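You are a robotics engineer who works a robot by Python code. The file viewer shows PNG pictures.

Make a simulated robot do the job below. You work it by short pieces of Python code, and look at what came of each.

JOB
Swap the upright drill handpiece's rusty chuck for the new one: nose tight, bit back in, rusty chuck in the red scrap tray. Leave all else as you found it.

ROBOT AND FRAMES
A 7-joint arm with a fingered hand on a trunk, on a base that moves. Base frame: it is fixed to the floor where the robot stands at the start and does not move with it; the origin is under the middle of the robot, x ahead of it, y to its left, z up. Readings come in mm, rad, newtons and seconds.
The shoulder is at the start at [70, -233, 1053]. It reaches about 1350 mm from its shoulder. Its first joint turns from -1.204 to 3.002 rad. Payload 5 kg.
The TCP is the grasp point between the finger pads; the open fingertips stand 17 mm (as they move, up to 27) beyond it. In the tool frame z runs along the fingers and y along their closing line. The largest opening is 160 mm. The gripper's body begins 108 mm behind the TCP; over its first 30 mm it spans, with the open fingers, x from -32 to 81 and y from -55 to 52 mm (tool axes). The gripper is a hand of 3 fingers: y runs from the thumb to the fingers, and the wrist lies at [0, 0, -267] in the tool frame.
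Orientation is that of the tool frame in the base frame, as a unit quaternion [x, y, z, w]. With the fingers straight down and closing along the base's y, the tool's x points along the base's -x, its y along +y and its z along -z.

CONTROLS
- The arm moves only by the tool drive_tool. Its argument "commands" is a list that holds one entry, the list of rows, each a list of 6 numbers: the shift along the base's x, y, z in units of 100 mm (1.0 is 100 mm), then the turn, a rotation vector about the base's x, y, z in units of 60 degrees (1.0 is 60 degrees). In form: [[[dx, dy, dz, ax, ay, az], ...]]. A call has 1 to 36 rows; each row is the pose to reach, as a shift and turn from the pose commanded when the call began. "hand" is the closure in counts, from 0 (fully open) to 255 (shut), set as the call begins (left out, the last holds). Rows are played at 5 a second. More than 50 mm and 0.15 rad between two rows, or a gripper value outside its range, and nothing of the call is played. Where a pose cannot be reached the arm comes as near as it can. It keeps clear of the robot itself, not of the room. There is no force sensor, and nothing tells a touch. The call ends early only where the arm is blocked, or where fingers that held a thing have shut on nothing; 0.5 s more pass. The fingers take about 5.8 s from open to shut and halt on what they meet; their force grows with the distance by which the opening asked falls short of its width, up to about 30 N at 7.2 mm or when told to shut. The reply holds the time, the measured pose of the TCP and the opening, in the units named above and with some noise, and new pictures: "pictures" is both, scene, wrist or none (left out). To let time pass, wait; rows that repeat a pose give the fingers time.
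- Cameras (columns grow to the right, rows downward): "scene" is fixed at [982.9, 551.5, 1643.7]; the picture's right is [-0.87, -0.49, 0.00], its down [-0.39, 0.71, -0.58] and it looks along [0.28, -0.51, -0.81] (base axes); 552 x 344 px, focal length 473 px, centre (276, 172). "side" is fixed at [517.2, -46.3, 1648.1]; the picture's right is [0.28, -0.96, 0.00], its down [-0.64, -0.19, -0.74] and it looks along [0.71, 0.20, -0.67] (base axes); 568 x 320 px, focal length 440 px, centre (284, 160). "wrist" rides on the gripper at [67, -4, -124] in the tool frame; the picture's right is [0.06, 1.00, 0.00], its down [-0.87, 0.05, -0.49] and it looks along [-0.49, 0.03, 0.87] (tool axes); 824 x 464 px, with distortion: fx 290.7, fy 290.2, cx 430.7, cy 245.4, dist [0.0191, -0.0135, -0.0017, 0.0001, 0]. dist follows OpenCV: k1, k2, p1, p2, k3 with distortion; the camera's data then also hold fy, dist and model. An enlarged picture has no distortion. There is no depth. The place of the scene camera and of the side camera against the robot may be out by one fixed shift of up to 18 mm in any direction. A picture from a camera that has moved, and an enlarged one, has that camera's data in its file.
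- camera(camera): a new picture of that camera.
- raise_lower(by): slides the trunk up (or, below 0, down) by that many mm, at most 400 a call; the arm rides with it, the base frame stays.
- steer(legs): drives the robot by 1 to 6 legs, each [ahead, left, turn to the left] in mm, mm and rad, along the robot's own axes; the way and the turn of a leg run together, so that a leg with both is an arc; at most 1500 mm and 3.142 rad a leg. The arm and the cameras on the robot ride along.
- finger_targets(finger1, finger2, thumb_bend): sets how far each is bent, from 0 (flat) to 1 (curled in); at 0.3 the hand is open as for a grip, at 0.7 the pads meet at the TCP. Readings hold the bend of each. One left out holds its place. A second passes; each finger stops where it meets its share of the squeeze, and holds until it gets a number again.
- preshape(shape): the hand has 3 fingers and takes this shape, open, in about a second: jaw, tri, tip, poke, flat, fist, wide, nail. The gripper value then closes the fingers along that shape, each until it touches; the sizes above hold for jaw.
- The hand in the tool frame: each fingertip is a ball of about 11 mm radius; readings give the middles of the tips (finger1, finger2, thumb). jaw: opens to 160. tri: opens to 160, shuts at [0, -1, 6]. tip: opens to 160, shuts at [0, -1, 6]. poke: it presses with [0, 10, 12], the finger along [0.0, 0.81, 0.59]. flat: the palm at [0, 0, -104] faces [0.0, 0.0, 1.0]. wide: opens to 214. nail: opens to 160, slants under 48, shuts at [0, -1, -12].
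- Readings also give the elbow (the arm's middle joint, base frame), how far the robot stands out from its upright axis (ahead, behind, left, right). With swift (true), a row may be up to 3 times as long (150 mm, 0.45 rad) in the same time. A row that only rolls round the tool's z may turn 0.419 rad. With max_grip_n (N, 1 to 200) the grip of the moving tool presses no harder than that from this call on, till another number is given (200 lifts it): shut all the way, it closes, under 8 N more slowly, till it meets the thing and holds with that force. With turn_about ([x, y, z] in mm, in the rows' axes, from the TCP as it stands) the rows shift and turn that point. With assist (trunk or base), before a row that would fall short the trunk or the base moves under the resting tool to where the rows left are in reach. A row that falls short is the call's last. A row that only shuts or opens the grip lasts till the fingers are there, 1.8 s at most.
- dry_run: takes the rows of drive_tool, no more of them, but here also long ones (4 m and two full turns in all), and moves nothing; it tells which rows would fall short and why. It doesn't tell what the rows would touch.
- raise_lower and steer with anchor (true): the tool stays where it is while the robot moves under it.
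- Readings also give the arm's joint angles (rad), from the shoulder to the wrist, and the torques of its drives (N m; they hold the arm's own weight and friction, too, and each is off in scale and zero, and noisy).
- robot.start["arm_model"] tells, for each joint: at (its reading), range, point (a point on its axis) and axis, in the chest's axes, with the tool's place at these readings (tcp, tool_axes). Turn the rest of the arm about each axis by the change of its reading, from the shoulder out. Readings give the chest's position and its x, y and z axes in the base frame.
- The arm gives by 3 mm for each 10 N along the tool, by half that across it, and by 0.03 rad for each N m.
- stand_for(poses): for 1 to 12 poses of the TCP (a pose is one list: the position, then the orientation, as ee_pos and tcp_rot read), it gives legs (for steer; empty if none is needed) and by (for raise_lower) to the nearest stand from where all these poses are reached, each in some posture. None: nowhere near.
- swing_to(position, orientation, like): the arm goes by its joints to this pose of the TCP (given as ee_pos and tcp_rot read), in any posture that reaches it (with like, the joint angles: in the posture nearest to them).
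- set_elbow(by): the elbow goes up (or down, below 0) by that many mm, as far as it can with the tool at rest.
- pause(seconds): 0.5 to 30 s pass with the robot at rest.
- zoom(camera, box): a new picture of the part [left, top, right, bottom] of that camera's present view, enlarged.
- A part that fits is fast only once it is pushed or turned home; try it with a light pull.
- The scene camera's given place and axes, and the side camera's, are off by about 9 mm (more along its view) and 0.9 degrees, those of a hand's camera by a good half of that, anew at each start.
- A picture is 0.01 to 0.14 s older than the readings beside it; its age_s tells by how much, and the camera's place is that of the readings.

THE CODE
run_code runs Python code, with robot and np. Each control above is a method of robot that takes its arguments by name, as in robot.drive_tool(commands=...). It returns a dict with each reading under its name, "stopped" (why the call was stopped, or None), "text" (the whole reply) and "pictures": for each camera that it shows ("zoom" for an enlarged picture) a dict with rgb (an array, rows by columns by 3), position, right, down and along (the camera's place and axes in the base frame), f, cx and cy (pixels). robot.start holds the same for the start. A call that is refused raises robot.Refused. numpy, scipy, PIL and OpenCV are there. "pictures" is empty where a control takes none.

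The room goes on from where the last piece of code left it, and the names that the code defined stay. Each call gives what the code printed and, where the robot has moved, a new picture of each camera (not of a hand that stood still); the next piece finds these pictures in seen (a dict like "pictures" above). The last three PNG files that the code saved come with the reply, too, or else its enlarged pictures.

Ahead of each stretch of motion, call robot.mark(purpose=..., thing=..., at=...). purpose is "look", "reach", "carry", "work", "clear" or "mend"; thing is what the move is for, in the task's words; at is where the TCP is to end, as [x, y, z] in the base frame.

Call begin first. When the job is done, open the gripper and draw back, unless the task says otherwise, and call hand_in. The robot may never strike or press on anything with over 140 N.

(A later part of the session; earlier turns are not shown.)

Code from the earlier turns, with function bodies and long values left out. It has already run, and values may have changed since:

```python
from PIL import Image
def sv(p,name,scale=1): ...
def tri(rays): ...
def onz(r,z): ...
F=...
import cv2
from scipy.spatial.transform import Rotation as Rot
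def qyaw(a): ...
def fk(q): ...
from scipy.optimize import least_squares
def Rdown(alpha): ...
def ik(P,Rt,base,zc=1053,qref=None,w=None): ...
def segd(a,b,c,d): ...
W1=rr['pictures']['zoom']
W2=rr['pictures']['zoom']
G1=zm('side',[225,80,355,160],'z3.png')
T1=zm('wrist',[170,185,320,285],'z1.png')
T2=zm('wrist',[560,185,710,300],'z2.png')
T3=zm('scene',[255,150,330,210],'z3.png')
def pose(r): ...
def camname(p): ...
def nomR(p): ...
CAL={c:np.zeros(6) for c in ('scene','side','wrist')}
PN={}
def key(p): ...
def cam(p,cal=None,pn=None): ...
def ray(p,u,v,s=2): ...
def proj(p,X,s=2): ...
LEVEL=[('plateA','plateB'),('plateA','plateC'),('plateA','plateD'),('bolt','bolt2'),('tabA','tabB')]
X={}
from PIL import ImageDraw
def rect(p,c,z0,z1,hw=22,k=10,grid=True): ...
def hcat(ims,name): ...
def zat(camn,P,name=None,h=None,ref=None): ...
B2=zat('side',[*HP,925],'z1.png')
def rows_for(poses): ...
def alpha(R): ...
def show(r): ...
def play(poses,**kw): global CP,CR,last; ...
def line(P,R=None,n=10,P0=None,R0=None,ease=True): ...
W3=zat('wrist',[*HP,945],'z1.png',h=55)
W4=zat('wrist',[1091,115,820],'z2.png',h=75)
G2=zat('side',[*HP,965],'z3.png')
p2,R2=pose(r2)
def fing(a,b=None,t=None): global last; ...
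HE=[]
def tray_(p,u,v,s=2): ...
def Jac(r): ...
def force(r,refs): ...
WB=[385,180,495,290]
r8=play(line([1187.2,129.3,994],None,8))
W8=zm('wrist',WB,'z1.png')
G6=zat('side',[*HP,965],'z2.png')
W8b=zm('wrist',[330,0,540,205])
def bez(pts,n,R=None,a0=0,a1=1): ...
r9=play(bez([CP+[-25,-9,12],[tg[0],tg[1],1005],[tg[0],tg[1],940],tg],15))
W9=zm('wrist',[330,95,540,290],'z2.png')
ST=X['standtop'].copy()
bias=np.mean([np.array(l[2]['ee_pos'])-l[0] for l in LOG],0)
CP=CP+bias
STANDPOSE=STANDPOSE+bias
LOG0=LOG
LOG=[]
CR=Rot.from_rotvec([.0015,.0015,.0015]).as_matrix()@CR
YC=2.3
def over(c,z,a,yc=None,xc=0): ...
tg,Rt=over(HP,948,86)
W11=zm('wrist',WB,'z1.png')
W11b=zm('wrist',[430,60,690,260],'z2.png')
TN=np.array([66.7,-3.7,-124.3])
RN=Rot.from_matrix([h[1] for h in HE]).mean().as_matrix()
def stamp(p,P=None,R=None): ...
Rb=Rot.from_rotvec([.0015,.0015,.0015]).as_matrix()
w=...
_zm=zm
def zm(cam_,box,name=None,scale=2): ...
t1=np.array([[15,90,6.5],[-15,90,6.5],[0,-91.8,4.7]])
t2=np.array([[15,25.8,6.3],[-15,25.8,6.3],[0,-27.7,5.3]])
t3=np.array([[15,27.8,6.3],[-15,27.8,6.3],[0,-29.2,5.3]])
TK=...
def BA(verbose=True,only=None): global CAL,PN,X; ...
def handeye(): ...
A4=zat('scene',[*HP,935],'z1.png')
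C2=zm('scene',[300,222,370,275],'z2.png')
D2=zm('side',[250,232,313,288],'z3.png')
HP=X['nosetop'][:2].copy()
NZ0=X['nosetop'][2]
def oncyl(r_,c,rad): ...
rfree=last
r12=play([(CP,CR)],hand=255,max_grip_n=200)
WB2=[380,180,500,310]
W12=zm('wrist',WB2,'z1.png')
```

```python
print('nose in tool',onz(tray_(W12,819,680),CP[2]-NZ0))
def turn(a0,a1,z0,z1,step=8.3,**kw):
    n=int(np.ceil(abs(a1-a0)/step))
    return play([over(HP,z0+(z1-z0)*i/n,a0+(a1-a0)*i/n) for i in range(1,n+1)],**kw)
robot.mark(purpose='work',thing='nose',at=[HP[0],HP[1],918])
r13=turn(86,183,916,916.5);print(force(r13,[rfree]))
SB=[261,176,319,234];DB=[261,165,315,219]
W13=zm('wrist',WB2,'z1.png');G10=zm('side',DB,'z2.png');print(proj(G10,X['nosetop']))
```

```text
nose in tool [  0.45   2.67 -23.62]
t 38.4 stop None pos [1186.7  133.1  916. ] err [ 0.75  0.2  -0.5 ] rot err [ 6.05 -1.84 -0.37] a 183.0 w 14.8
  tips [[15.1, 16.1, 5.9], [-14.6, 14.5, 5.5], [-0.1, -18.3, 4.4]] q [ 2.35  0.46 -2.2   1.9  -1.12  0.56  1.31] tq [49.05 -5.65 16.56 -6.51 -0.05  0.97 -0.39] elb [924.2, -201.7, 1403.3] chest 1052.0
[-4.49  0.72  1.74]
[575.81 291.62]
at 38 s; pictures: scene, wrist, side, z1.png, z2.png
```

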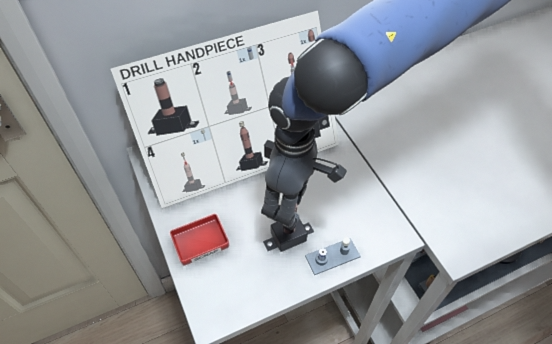

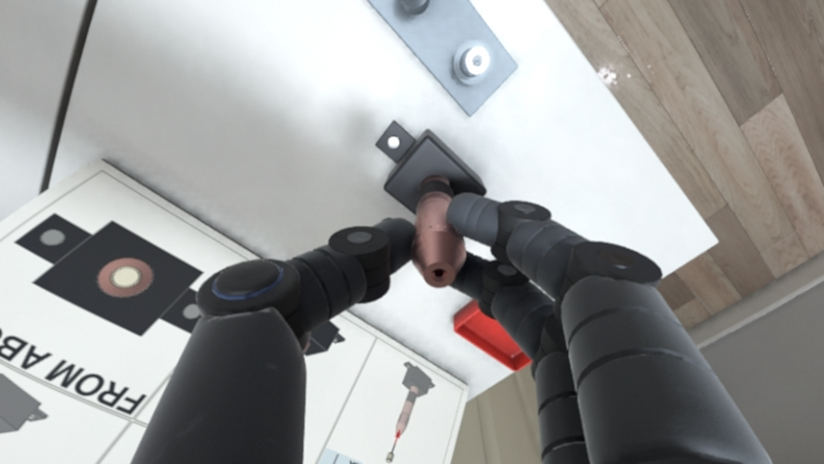

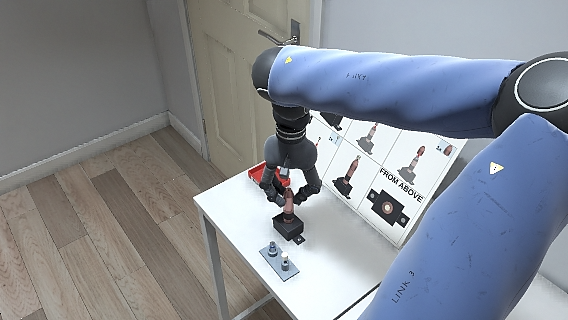

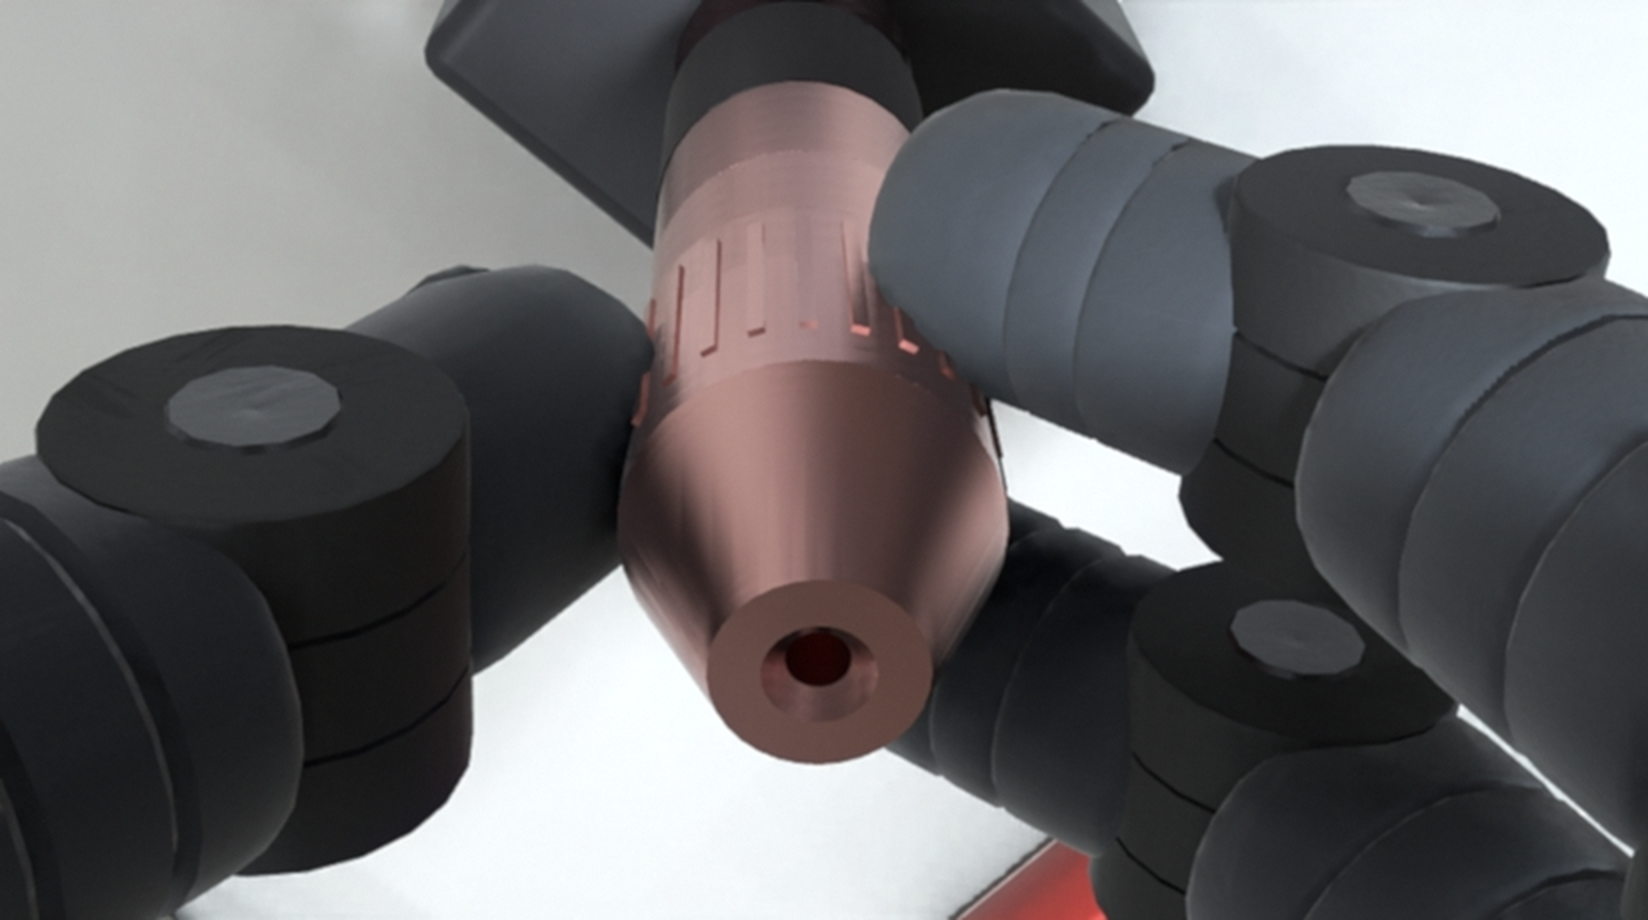

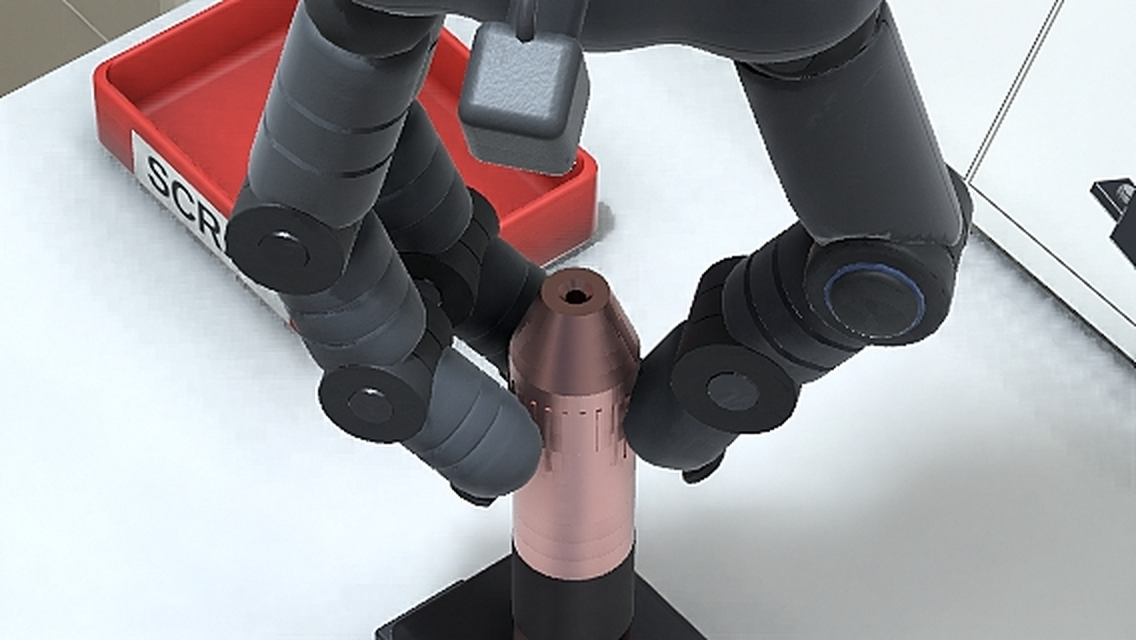

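```python
def unwrap(p,c,rad,a0,a1,z0,z1,ka=8,kz=12):
    aa=np.radians(a0+(np.arange(int((a1-a0)*ka))+.5)/ka);zz=z1-(np.arange(int((z1-z0)*kz))+.5)/kz
    Q=np.stack(np.broadcast_arrays(c[0]+rad*np.cos(aa)[None],c[1]+rad*np.sin(aa)[None],zz[:,None]),-1)
    uv=(proj(p,Q,1)-.5).astype(np.float32)
    im=Image.fromarray(cv2.remap(np.asarray(p['rgb']).astype(np.uint8),uv[...,0],uv[...,1],cv2.INTER_CUBIC));dr=ImageDraw.Draw(im)
    for a in range(int(np.ceil(a0/15)*15),int(a1),15): dr.line([(a-a0)*ka,0,(a-a0)*ka,60],fill=(0,255,0));dr.text(((a-a0)*ka+2,0),str(a),fill=(255,255,0))
    return im
for w,top,ribs,cb,ring,band in [(W12,(819,680),[(779,333),(830,331)],(815,366),(803,158),(803,90)),(W13,(820,675),[(756,332),(808,324),(860,329)],(814,360),(797,151),(796,81))]:
    c=onz(ray(w,*top),NZ0);print('c',c)
    for uv in ribs:
        Q=oncyl(ray(w,*uv),c,12.7);print('  rib',Q[2],np.degrees(np.arctan2(Q[1]-c[1],Q[0]-c[0]))%15)
    print(oncyl(ray(w,*cb),c,12.5)[2],oncyl(ray(w,*ring),c,12)[2],oncyl(ray(w,*band),c,12.2)[2])
hcat([rect(B2,HP,860,950),rect(G6,HP,860,950),rect(G10,HP,860,950)],'z1.png')
a=unwrap(B2,HP,12.7,130,260,890,930);b=unwrap(G10,HP,12.7,130,260,890,930)
Image.fromarray(np.vstack([np.array(a),np.array(b)])).save('z2.png')
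_=zm('wrist',[400,185,478,263],'z3.png')
print(r13['text'])
```

```text
c [1186.23  135.62  939.62]
  rib 919.6322792378264 9.844794949047795
  rib 919.7182376843411 10.298041082840328
924.2883615538676 887.7617059389086 872.651884001352
c [1185.36  135.6   939.62]
  rib 919.1871337890709 8.954771134842133
  rib 919.2325575747782 8.795116515518487
  rib 919.3585925157099 8.826444930359656
923.9591687826388 886.6695314645093 870.7658638829301
time_s: 38.4
ee_pos: [1186.7, 133.1, 916.0]
tcp_rot: [-0.026, 1.0, 0.003, 0.001]
grip_width: 14.8
shape: jaw
bend: [0.68, 0.69, 0.66]
fingertips: [[15.1, 16.1, 5.9], [-14.6, 14.5, 5.5], [-0.1, -18.3, 4.4]]
joint angles: [2.347, 0.459, -2.197, 1.902, -1.119, 0.565, 1.307]
joint torques: [49.05, -5.65, 16.56, -6.51, -0.05, 0.97, -0.39]
elbow: [924.2, -201.7, 1403.3]
joints allow a turn about the tool's z of: [1.745, -4.363]
trunk travel left (down, up): [-443.0, 497.0]
robot x, y, heading: [466.8, 249.2, 0.005]
stands out: [778.0, 280.0, 280.0, 553.0]
chest position: [470.8, 249.7, 1052.0]
chest axes: [[1.0, 0.0037, -0.0045], [-0.0037, 1.0, 0.0031], [0.0045, -0.0031, 1.0]]
at 38 s; pictures: z1.png, z2.png, z3.png
```

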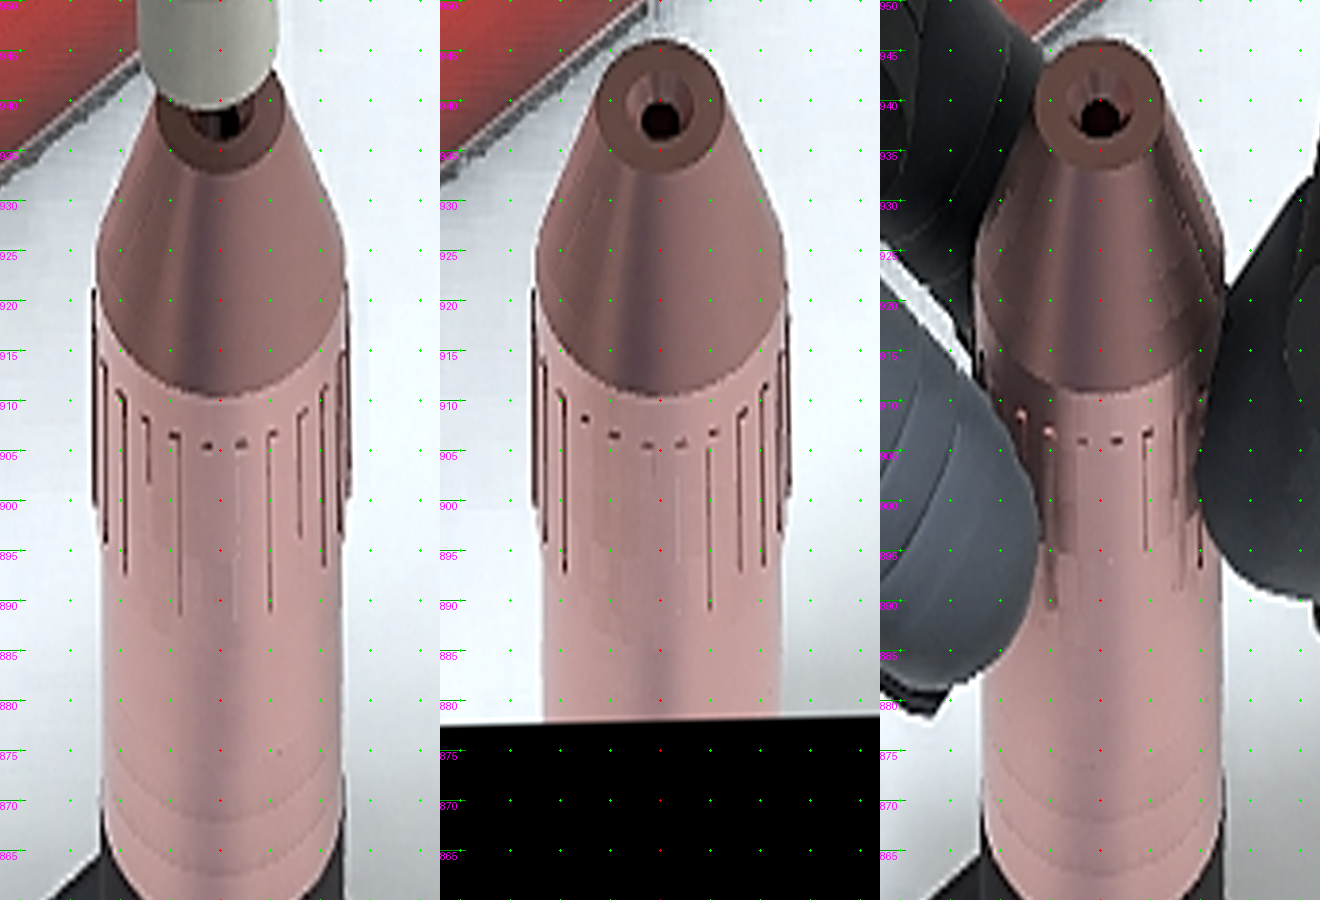

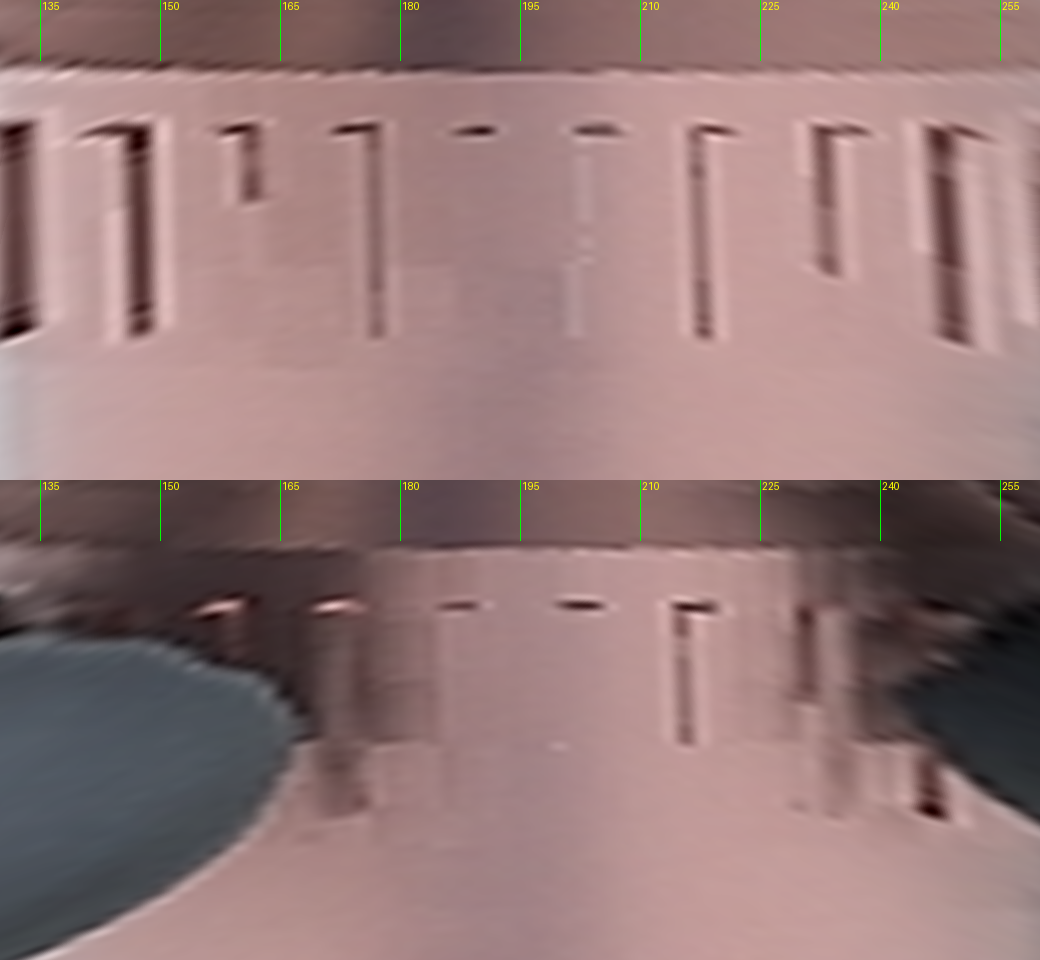

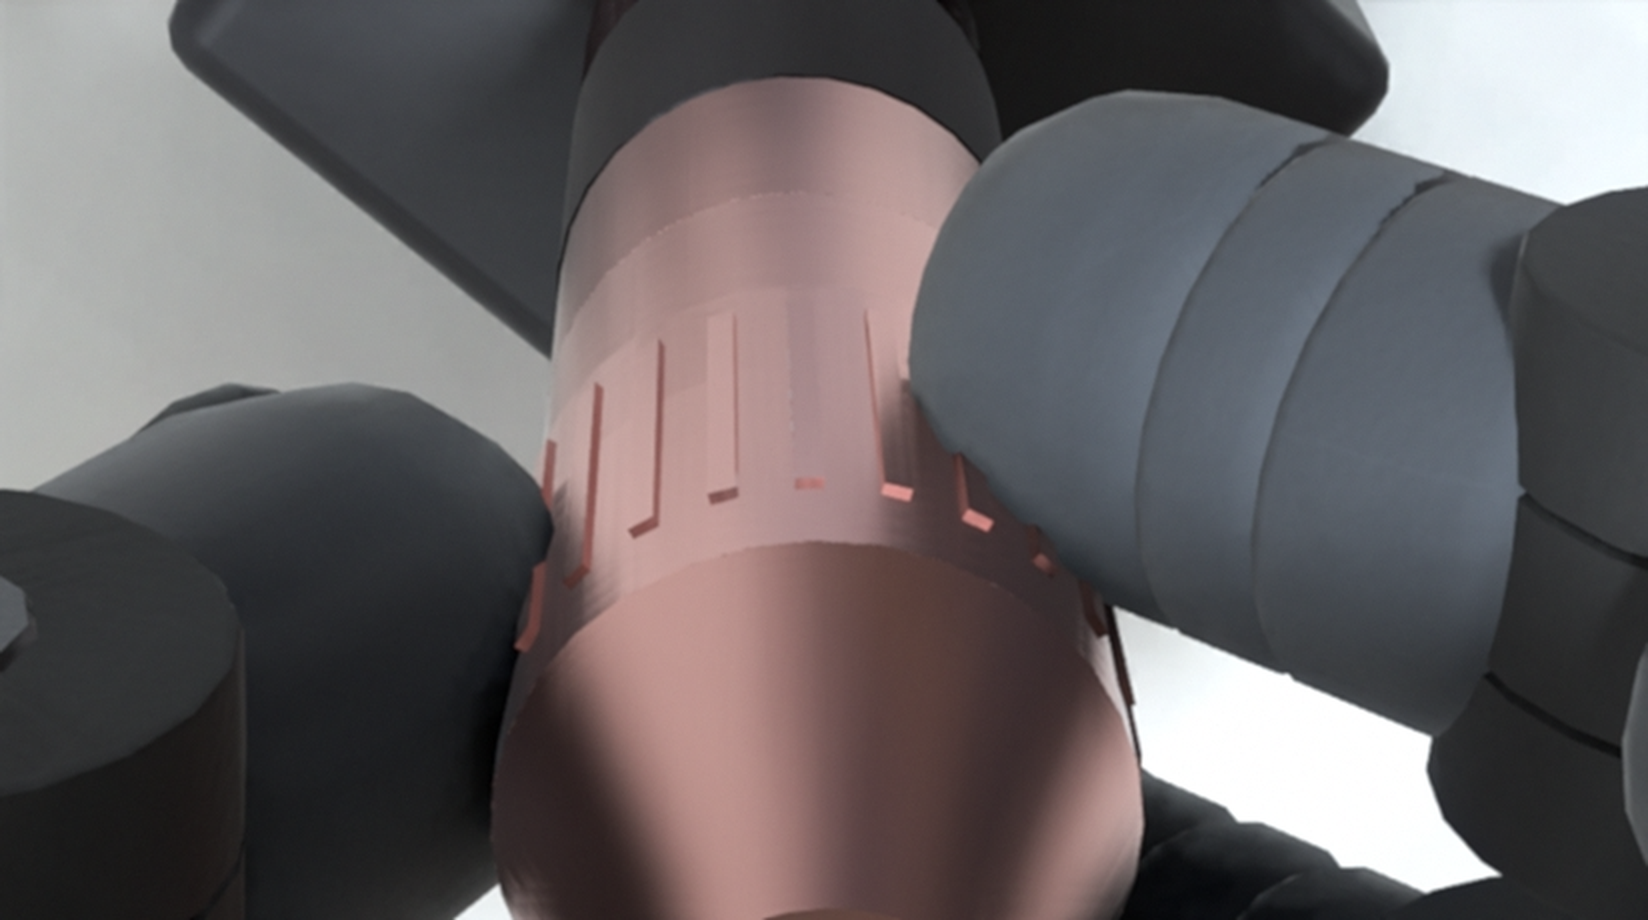

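```python
def turn(a0,a1,z0,z1,step=8.3,xc=0,yc=None,**kw):
    n=int(np.ceil(abs(a1-a0)/step))
    return play([over(HP,z0+(z1-z0)*i/n,a0+(a1-a0)*i/n,yc,xc) for i in range(1,n+1)],**kw)
try: r14=turn(183,428,916.5,918.0,step=14,xc=1.0,yc=2.5)
except robot.Refused as e:
    print(e);r14=turn(183,428,916.5,918.0,xc=1.0,yc=2.5)
print(force(r14,[rfree]))
W14=zm('wrist',WB2,'z1.png');G11=zm('side',DB);A6=zm('scene',SB,'z2.png')
hcat([rect(G6,HP,860,950),rect(G11,HP,860,950),rect(A4,HP,860,950),rect(A6,HP,860,950)],'z3.png')
```

```text
t 42.3 stop None pos [1183.7  134.7  917.4] err [ 0.56 -0.51 -0.6 ] rot err [ 0.04 -7.21 -0.28] a 68.0 w 14.5
  tips [[15.1, 16.1, 5.9], [-15.2, 13.5, 6.5], [-0.1, -18.3, 4.4]] q [ 2.4   0.42 -2.27  1.92 -1.04  0.59 -2.94] tq [53.65 -4.25 15.15 -8.08 -0.13 -0.15 -0.49] elb [911.3, -186.1, 1424.1] chest 1052.4
[-0.76 -0.56  2.5 ]
at 42 s; pictures: scene, wrist, side, z1.png, z2.png, z3.png
```

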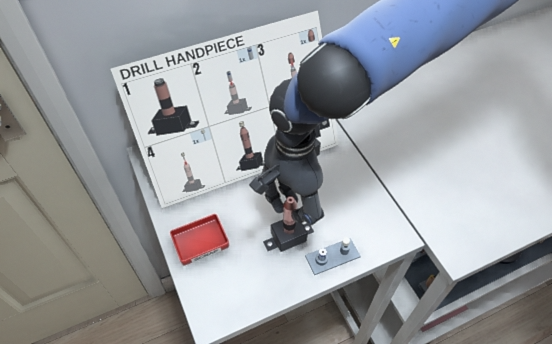

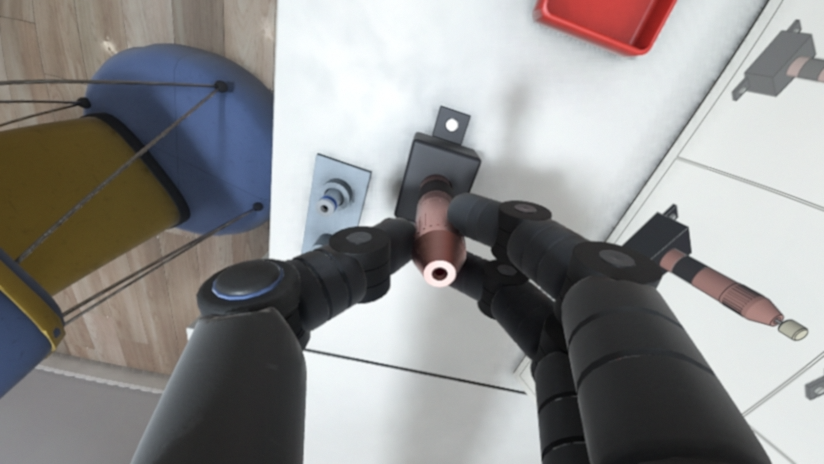

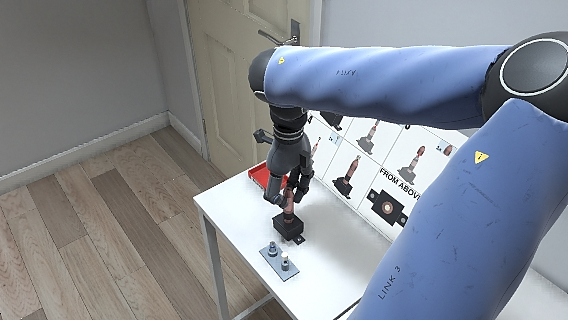

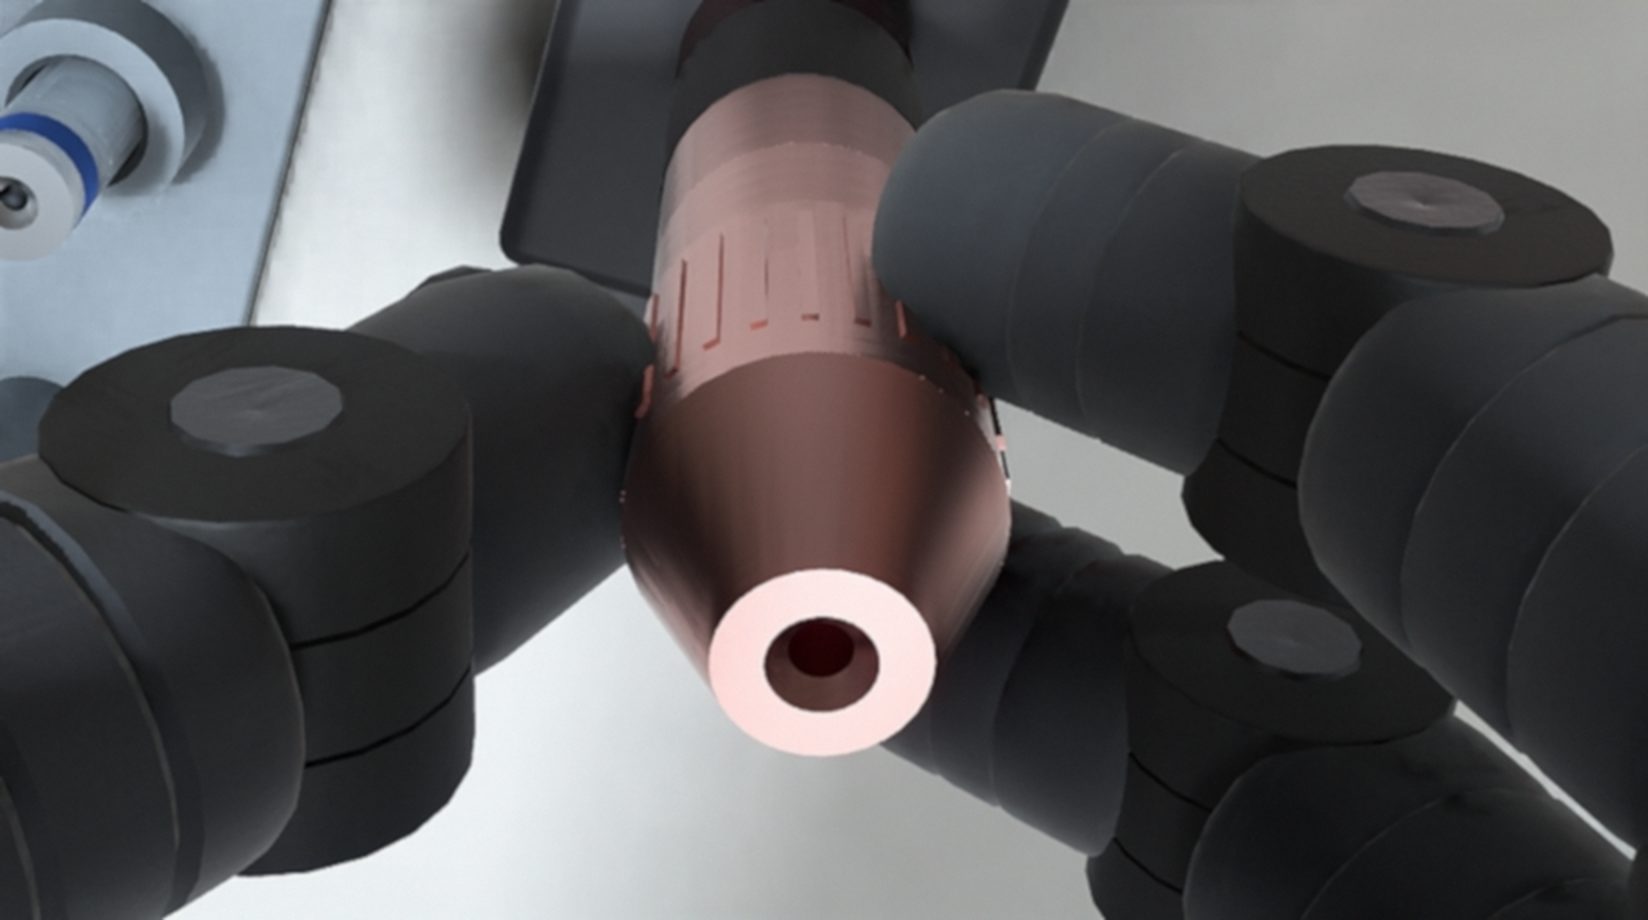

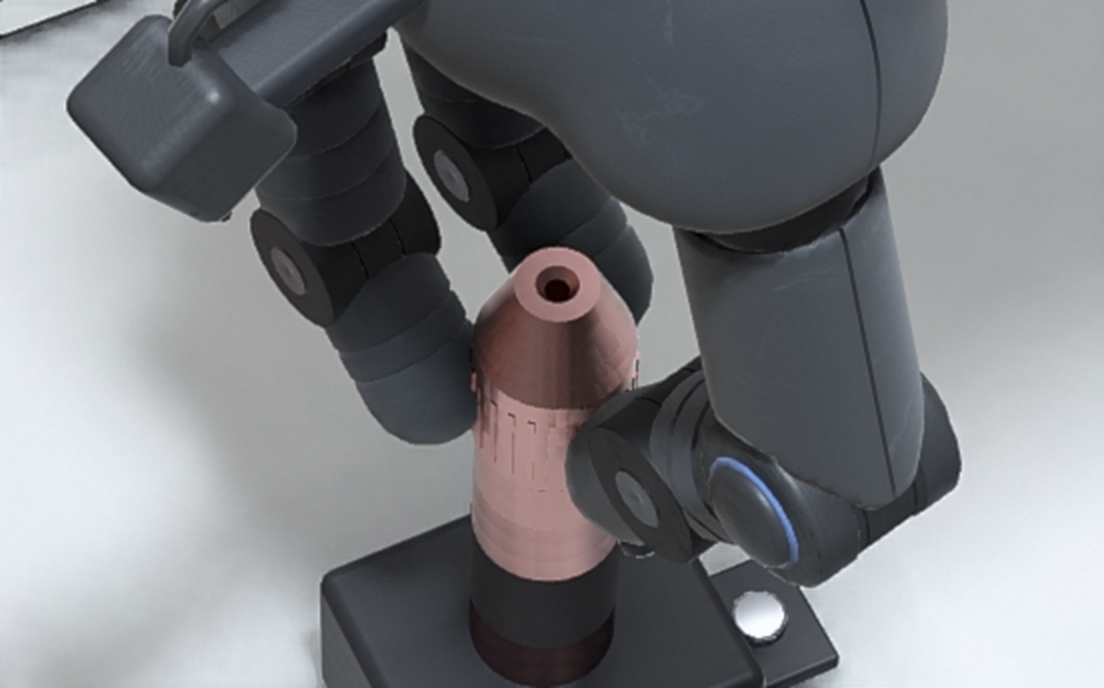

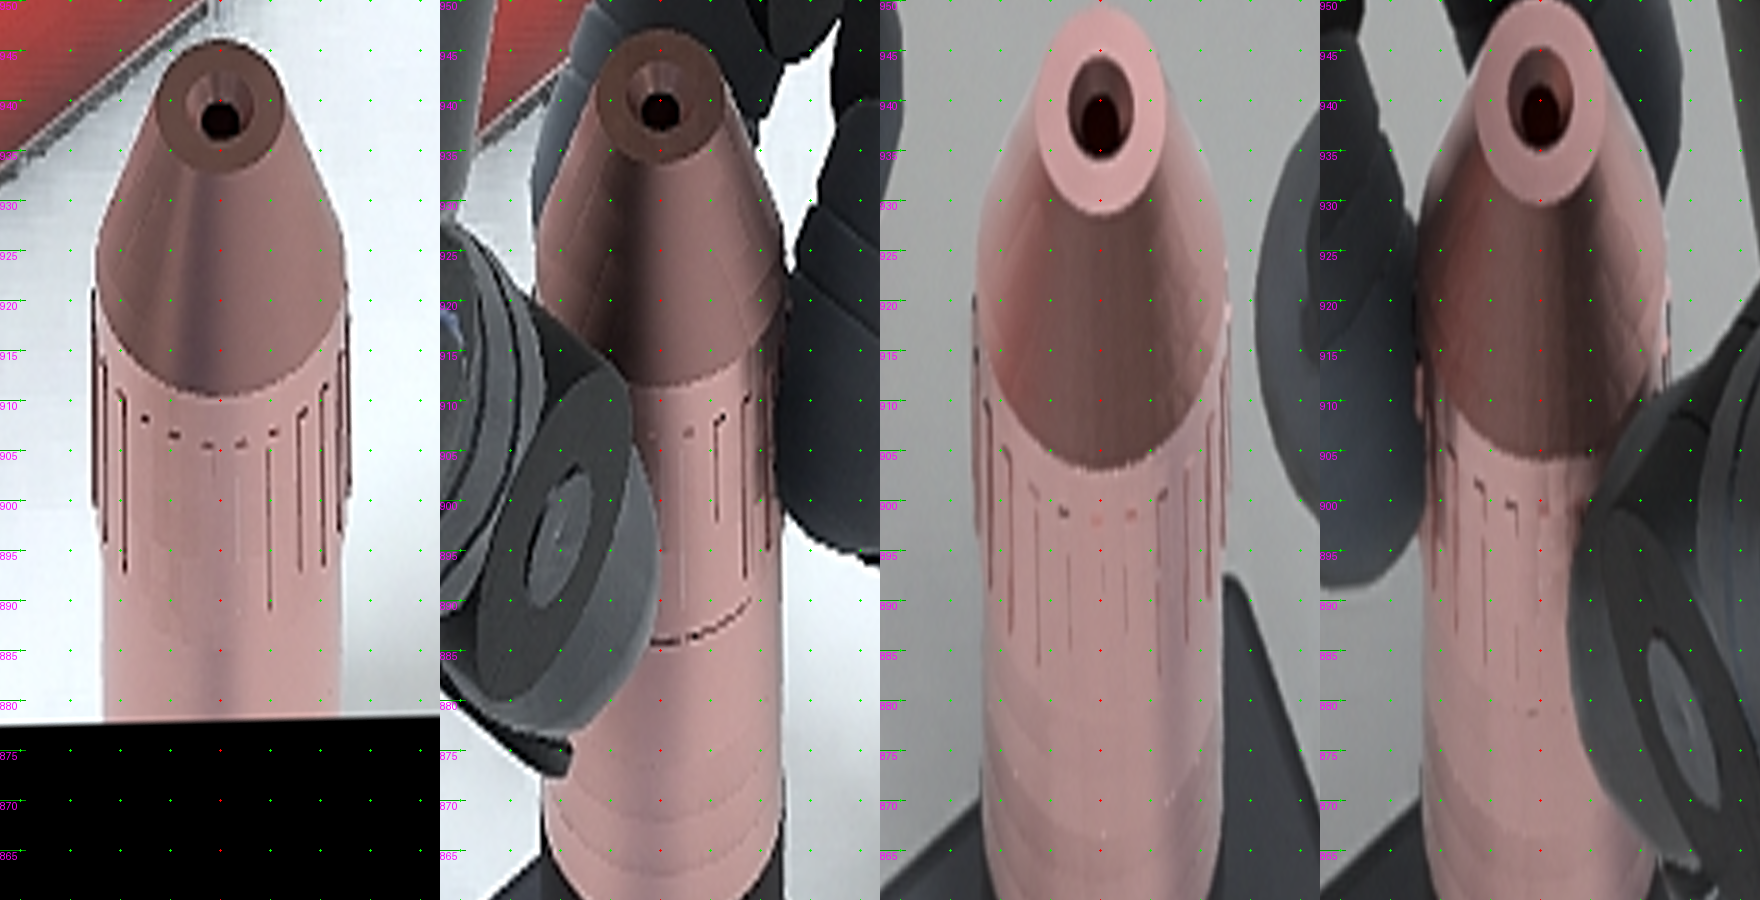

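```python
play([(CP,CR)],hand=209)
rfree=turn(428,88,918,917,step=22.7)
play([(CP,CR)],hand=255)
W15a=zm('wrist',WB2)
r15=turn(88,428,917.3,919.0,step=15,xc=0.5,yc=2.5);print(force(r15,[rfree]))
W15=zm('wrist',WB2,'z1.png');G12=zm('side',DB);A7=zm('scene',SB)
sv(W15a,'z2.png',2)
hcat([rect(G11,HP,860,955),rect(G12,HP,860,955),rect(A7,HP,860,955)],'z3.png')
```

```text
t 43.7 stop None pos [1183.3  135.3  918.2] err [0.16 0.09 0.2 ] rot err [ 0.58 -4.43 -3.05] a 67.8 w 29.4
  tips [[15.0, 24.9, 6.4], [-14.9, 24.8, 6.6], [-0.4, -26.0, 5.0]] q [ 2.4   0.42 -2.27  1.92 -1.04  0.59 -2.93] tq [47.54 -4.39 16.03 -8.19 -0.06 -0.16 -0.65] elb [911.3, -186.1, 1424.1] chest 1052.5
t 47.5 stop None pos [1183.5  135.6  916. ] err [-0.03  0.32 -1.  ] rot err [ 0.1   5.66 -7.52] a 87.6 w 29.4
  tips [[15.0, 24.9, 6.4], [-14.9, 24.8, 6.6], [-0.4, -26.0, 5.0]] q [ 2.19  0.52 -1.96  1.88 -1.35  0.48  2.92] tq [51.41 -6.05 17.01 -6.67 -0.19 -0.25 -0.62] elb [956.9, -229.4, 1334.8] chest 1053.4
t 49.2 stop None pos [1183.2  136.   915.6] err [-0.33  0.72 -1.4 ] rot err [ 0.1   5.66 -1.86] a 87.9 w 13.7
  tips [[14.3, 15.5, 5.0], [-15.3, 15.6, 6.8], [-0.6, -18.3, 4.3]] q [ 2.19  0.52 -1.96  1.88 -1.35  0.48  2.92] tq [52.82 -4.81 17.86 -7.71  0.08 -1.04 -0.5 ] elb [956.0, -229.2, 1334.4] chest 1053.4
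t 54.4 stop None pos [1183.7  136.6  918.4] err [ 0.37  0.93 -0.6 ] rot err [-0.58  4.43  4.16] a 68.2 w 13.7
  tips [[15.7, 15.8, 6.8], [-15.3, 15.6, 6.8], [-0.6, -18.3, 4.3]] q [ 2.38  0.43 -2.25  1.91 -1.06  0.59 -2.96] tq [ 53.81  -3.59  14.99 -12.46  -0.64  -1.19  -0.62] elb [915.0, -188.4, 1415.4] chest 1052.5
[ 4.43 -2.57  7.2 ]
at 54 s; pictures: scene, wrist, side, z1.png, z2.png, z3.png
```

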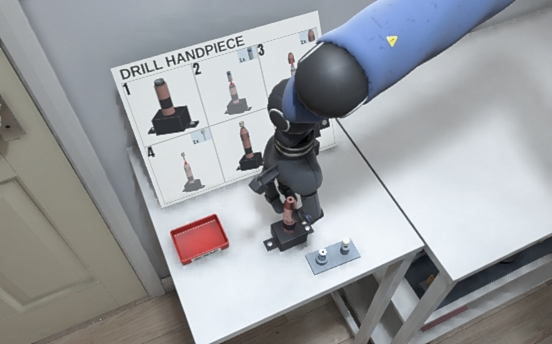

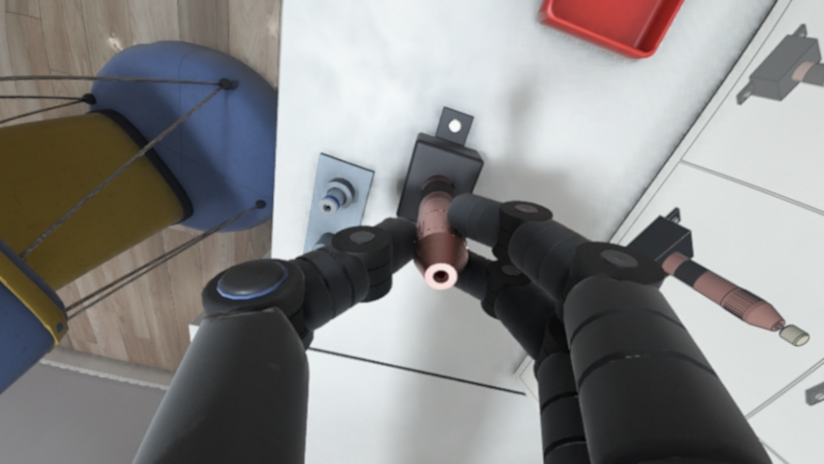

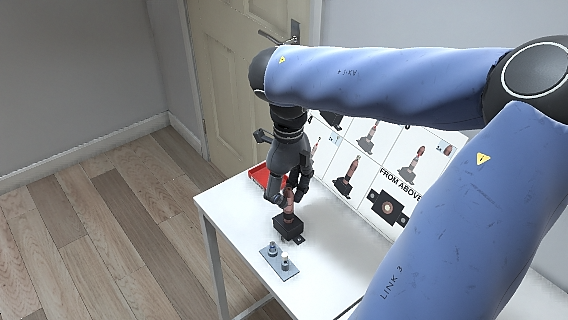

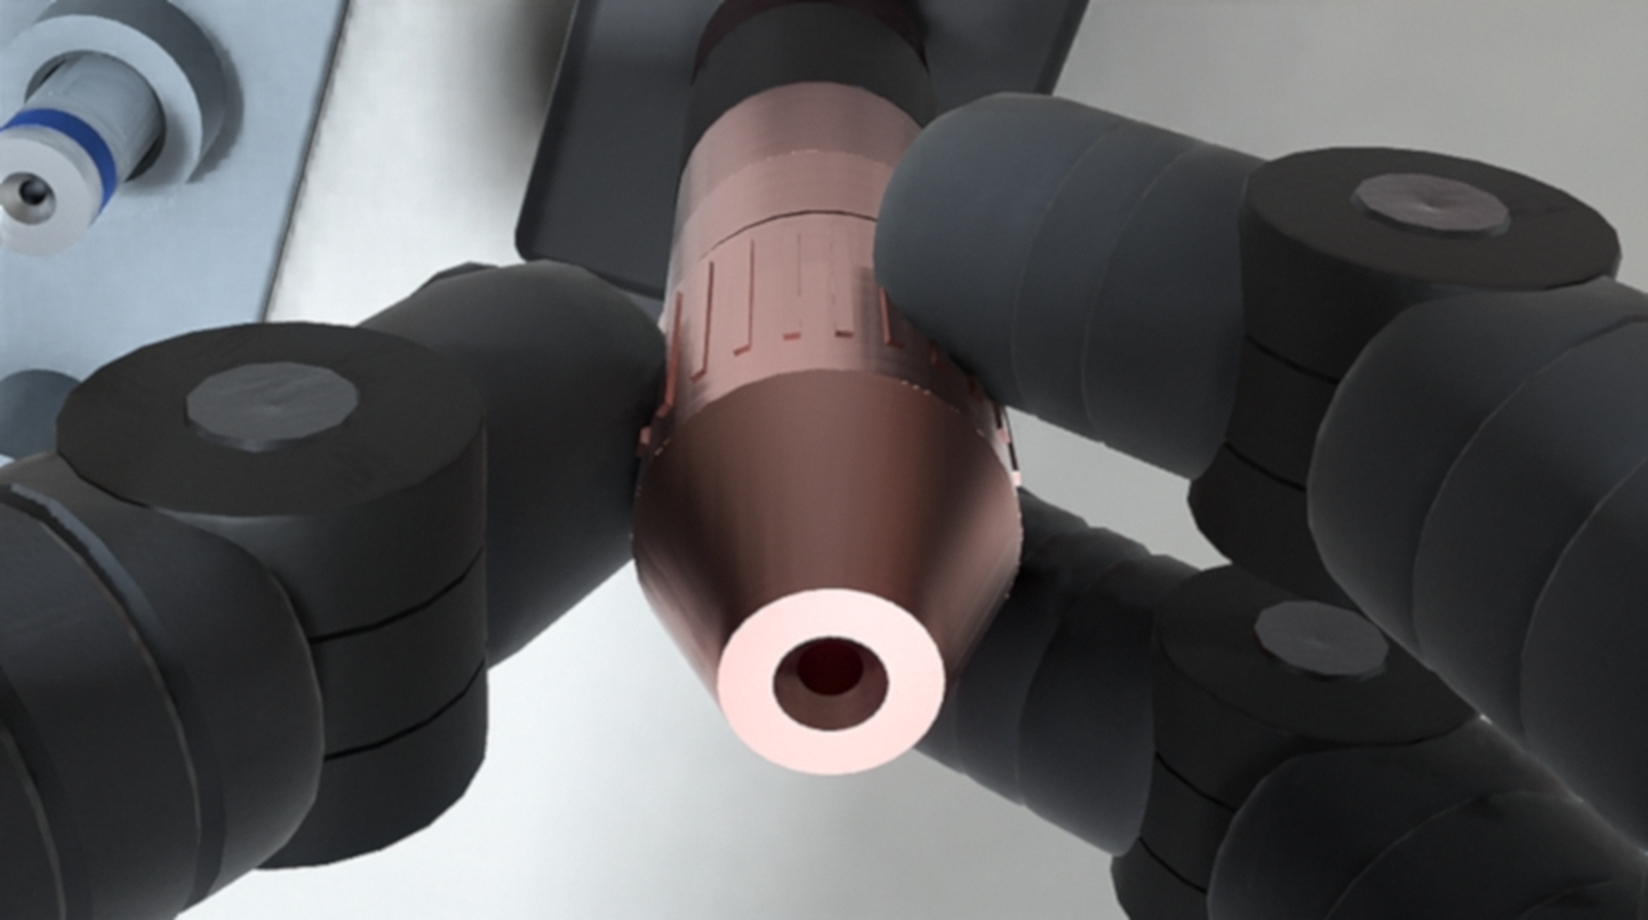

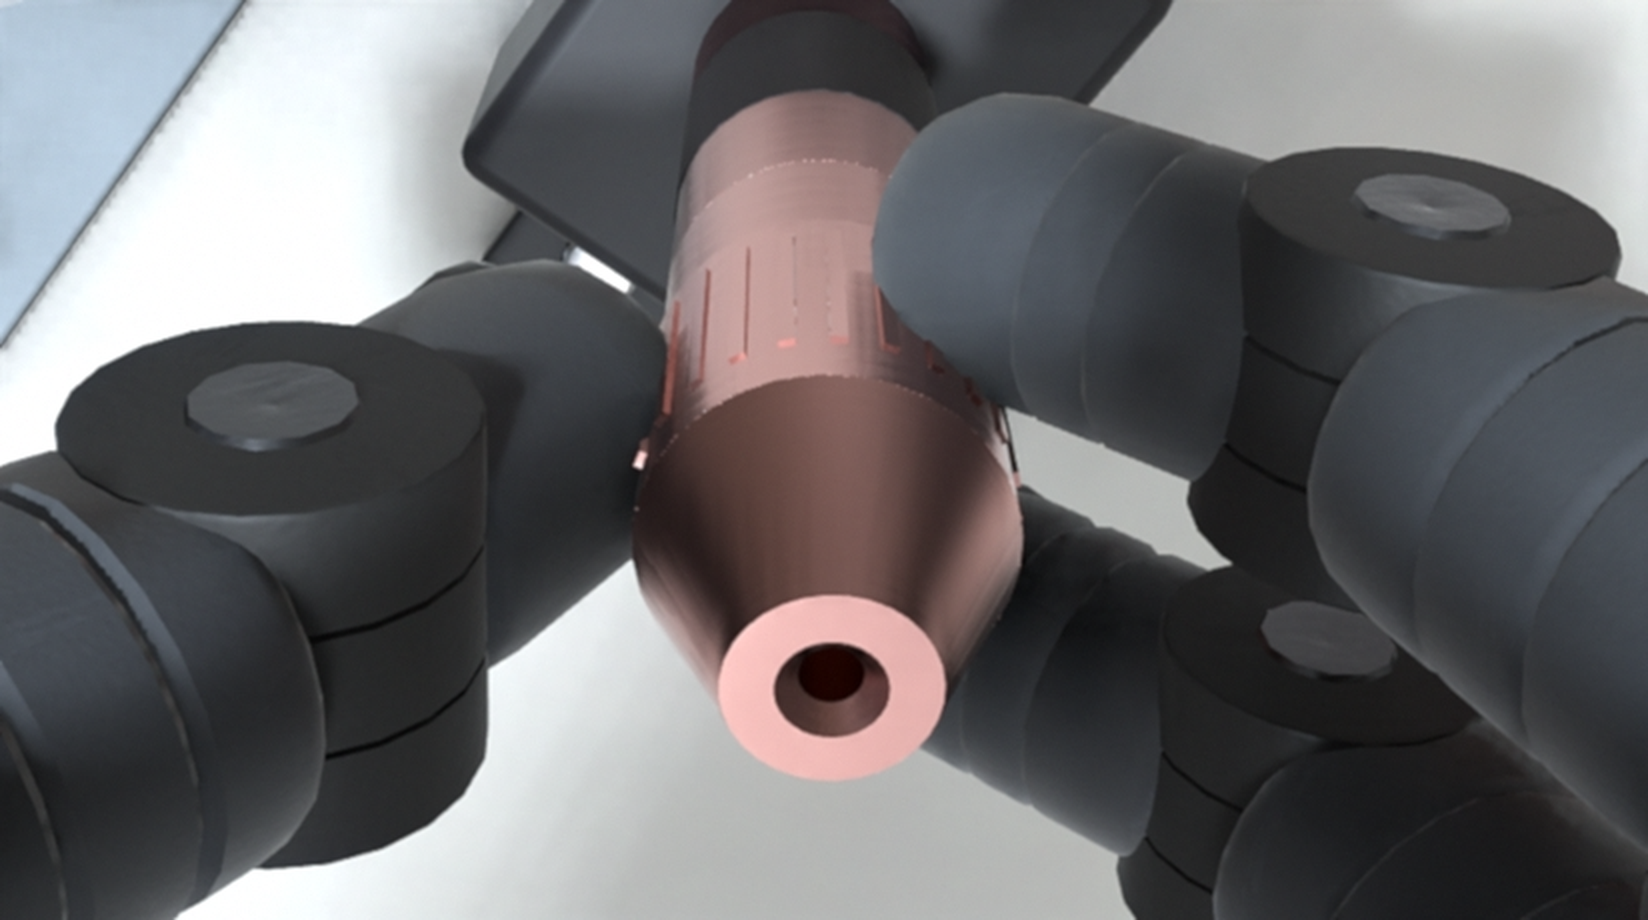

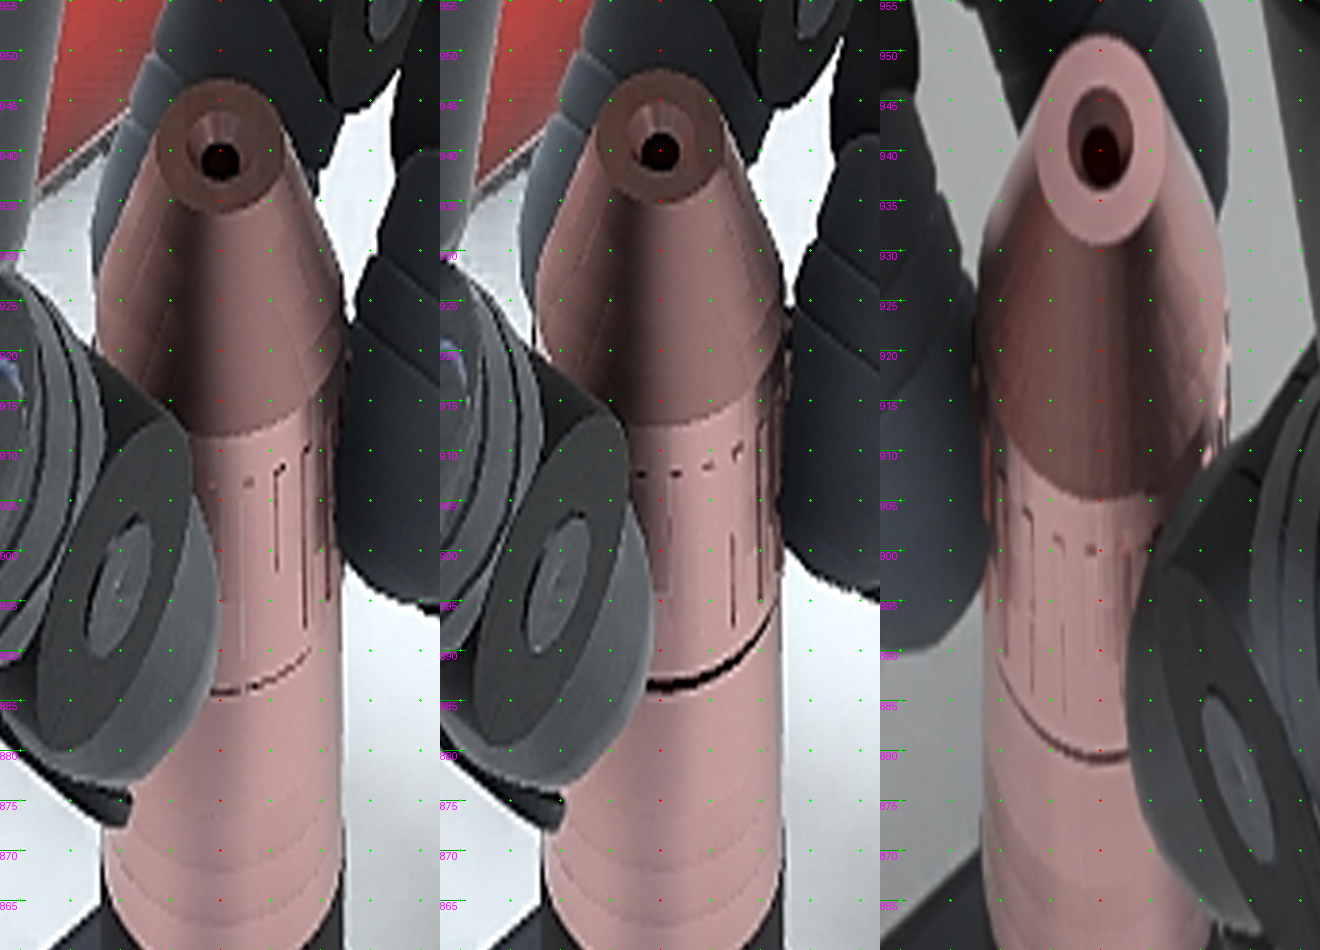

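```python
play([(CP,CR)],hand=209)
rfree=turn(428,88,919,918,step=22.7)
play([(CP,CR)],hand=255)
W16a=zm('wrist',WB2)
r16=turn(88,428,918.2,919.9,step=15,xc=0.5,yc=2.7);print(force(r16,[rfree]))
W16=zm('wrist',WB2,'z1.png');G13=zm('side',DB);A8=zm('scene',SB)
hcat([rect(G12,HP,860,955),rect(G13,HP,860,955),rect(A8,HP,860,955)],'z3.png')
```

```text
t 55.5 stop None pos [1184.4  135.3  919.2] err [ 1.07 -0.37  0.2 ] rot err [-0.58  4.44 -0.28] a 68.0 w 30.3
  tips [[14.7, 25.0, 5.5], [-14.7, 25.0, 5.7], [0.1, -25.4, 4.6]] q [ 2.38  0.43 -2.25  1.91 -1.07  0.59 -2.95] tq [49.34 -3.9  14.7  -8.84 -0.1  -0.12 -0.65] elb [915.4, -186.1, 1418.0] chest 1052.6
t 59.3 stop None pos [1183.4  137.   916.9] err [-0.13  1.72 -1.1 ] rot err [0.05 2.83 0.96] a 88.1 w 30.4
  tips [[14.7, 25.0, 5.5], [-14.7, 25.0, 5.7], [0.1, -25.4, 4.6]] q [ 2.18  0.53 -1.94  1.88 -1.37  0.48  2.92] tq [51.04 -3.85 17.62 -6.2  -0.06 -0.17 -0.55] elb [962.7, -232.6, 1330.9] chest 1052.0
t 60.8 stop None pos [1183.1  137.2  916.7] err [-0.43  1.92 -1.3 ] rot err [0.05 2.83 6.62] a 88.4 w 14.8
  tips [[14.8, 14.9, 4.2], [-15.1, 17.7, 6.5], [0.1, -17.5, 3.2]] q [ 2.18  0.53 -1.94  1.88 -1.37  0.48  2.91] tq [52.34 -4.43 16.58 -7.36 -0.12 -0.47 -0.67] elb [962.7, -232.6, 1330.9] chest 1052.0
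t 65.8 stop None pos [1183.4  137.1  918.5] err [ 0.26  1.35 -1.4 ] rot err [-1.66 -1.12  6.93] a 68.4 w 14.3
  tips [[14.8, 14.9, 4.2], [-15.1, 17.7, 6.5], [0.1, -17.5, 3.2]] q [ 2.39  0.43 -2.24  1.91 -1.07  0.59 -2.95] tq [51.85 -2.38 13.52 -8.34 -1.7   0.08 -0.62] elb [912.4, -187.1, 1418.3] chest 1051.1
[-0.82 -5.34  4.4 ]
at 66 s; pictures: scene, wrist, side, z1.png, z3.png
```

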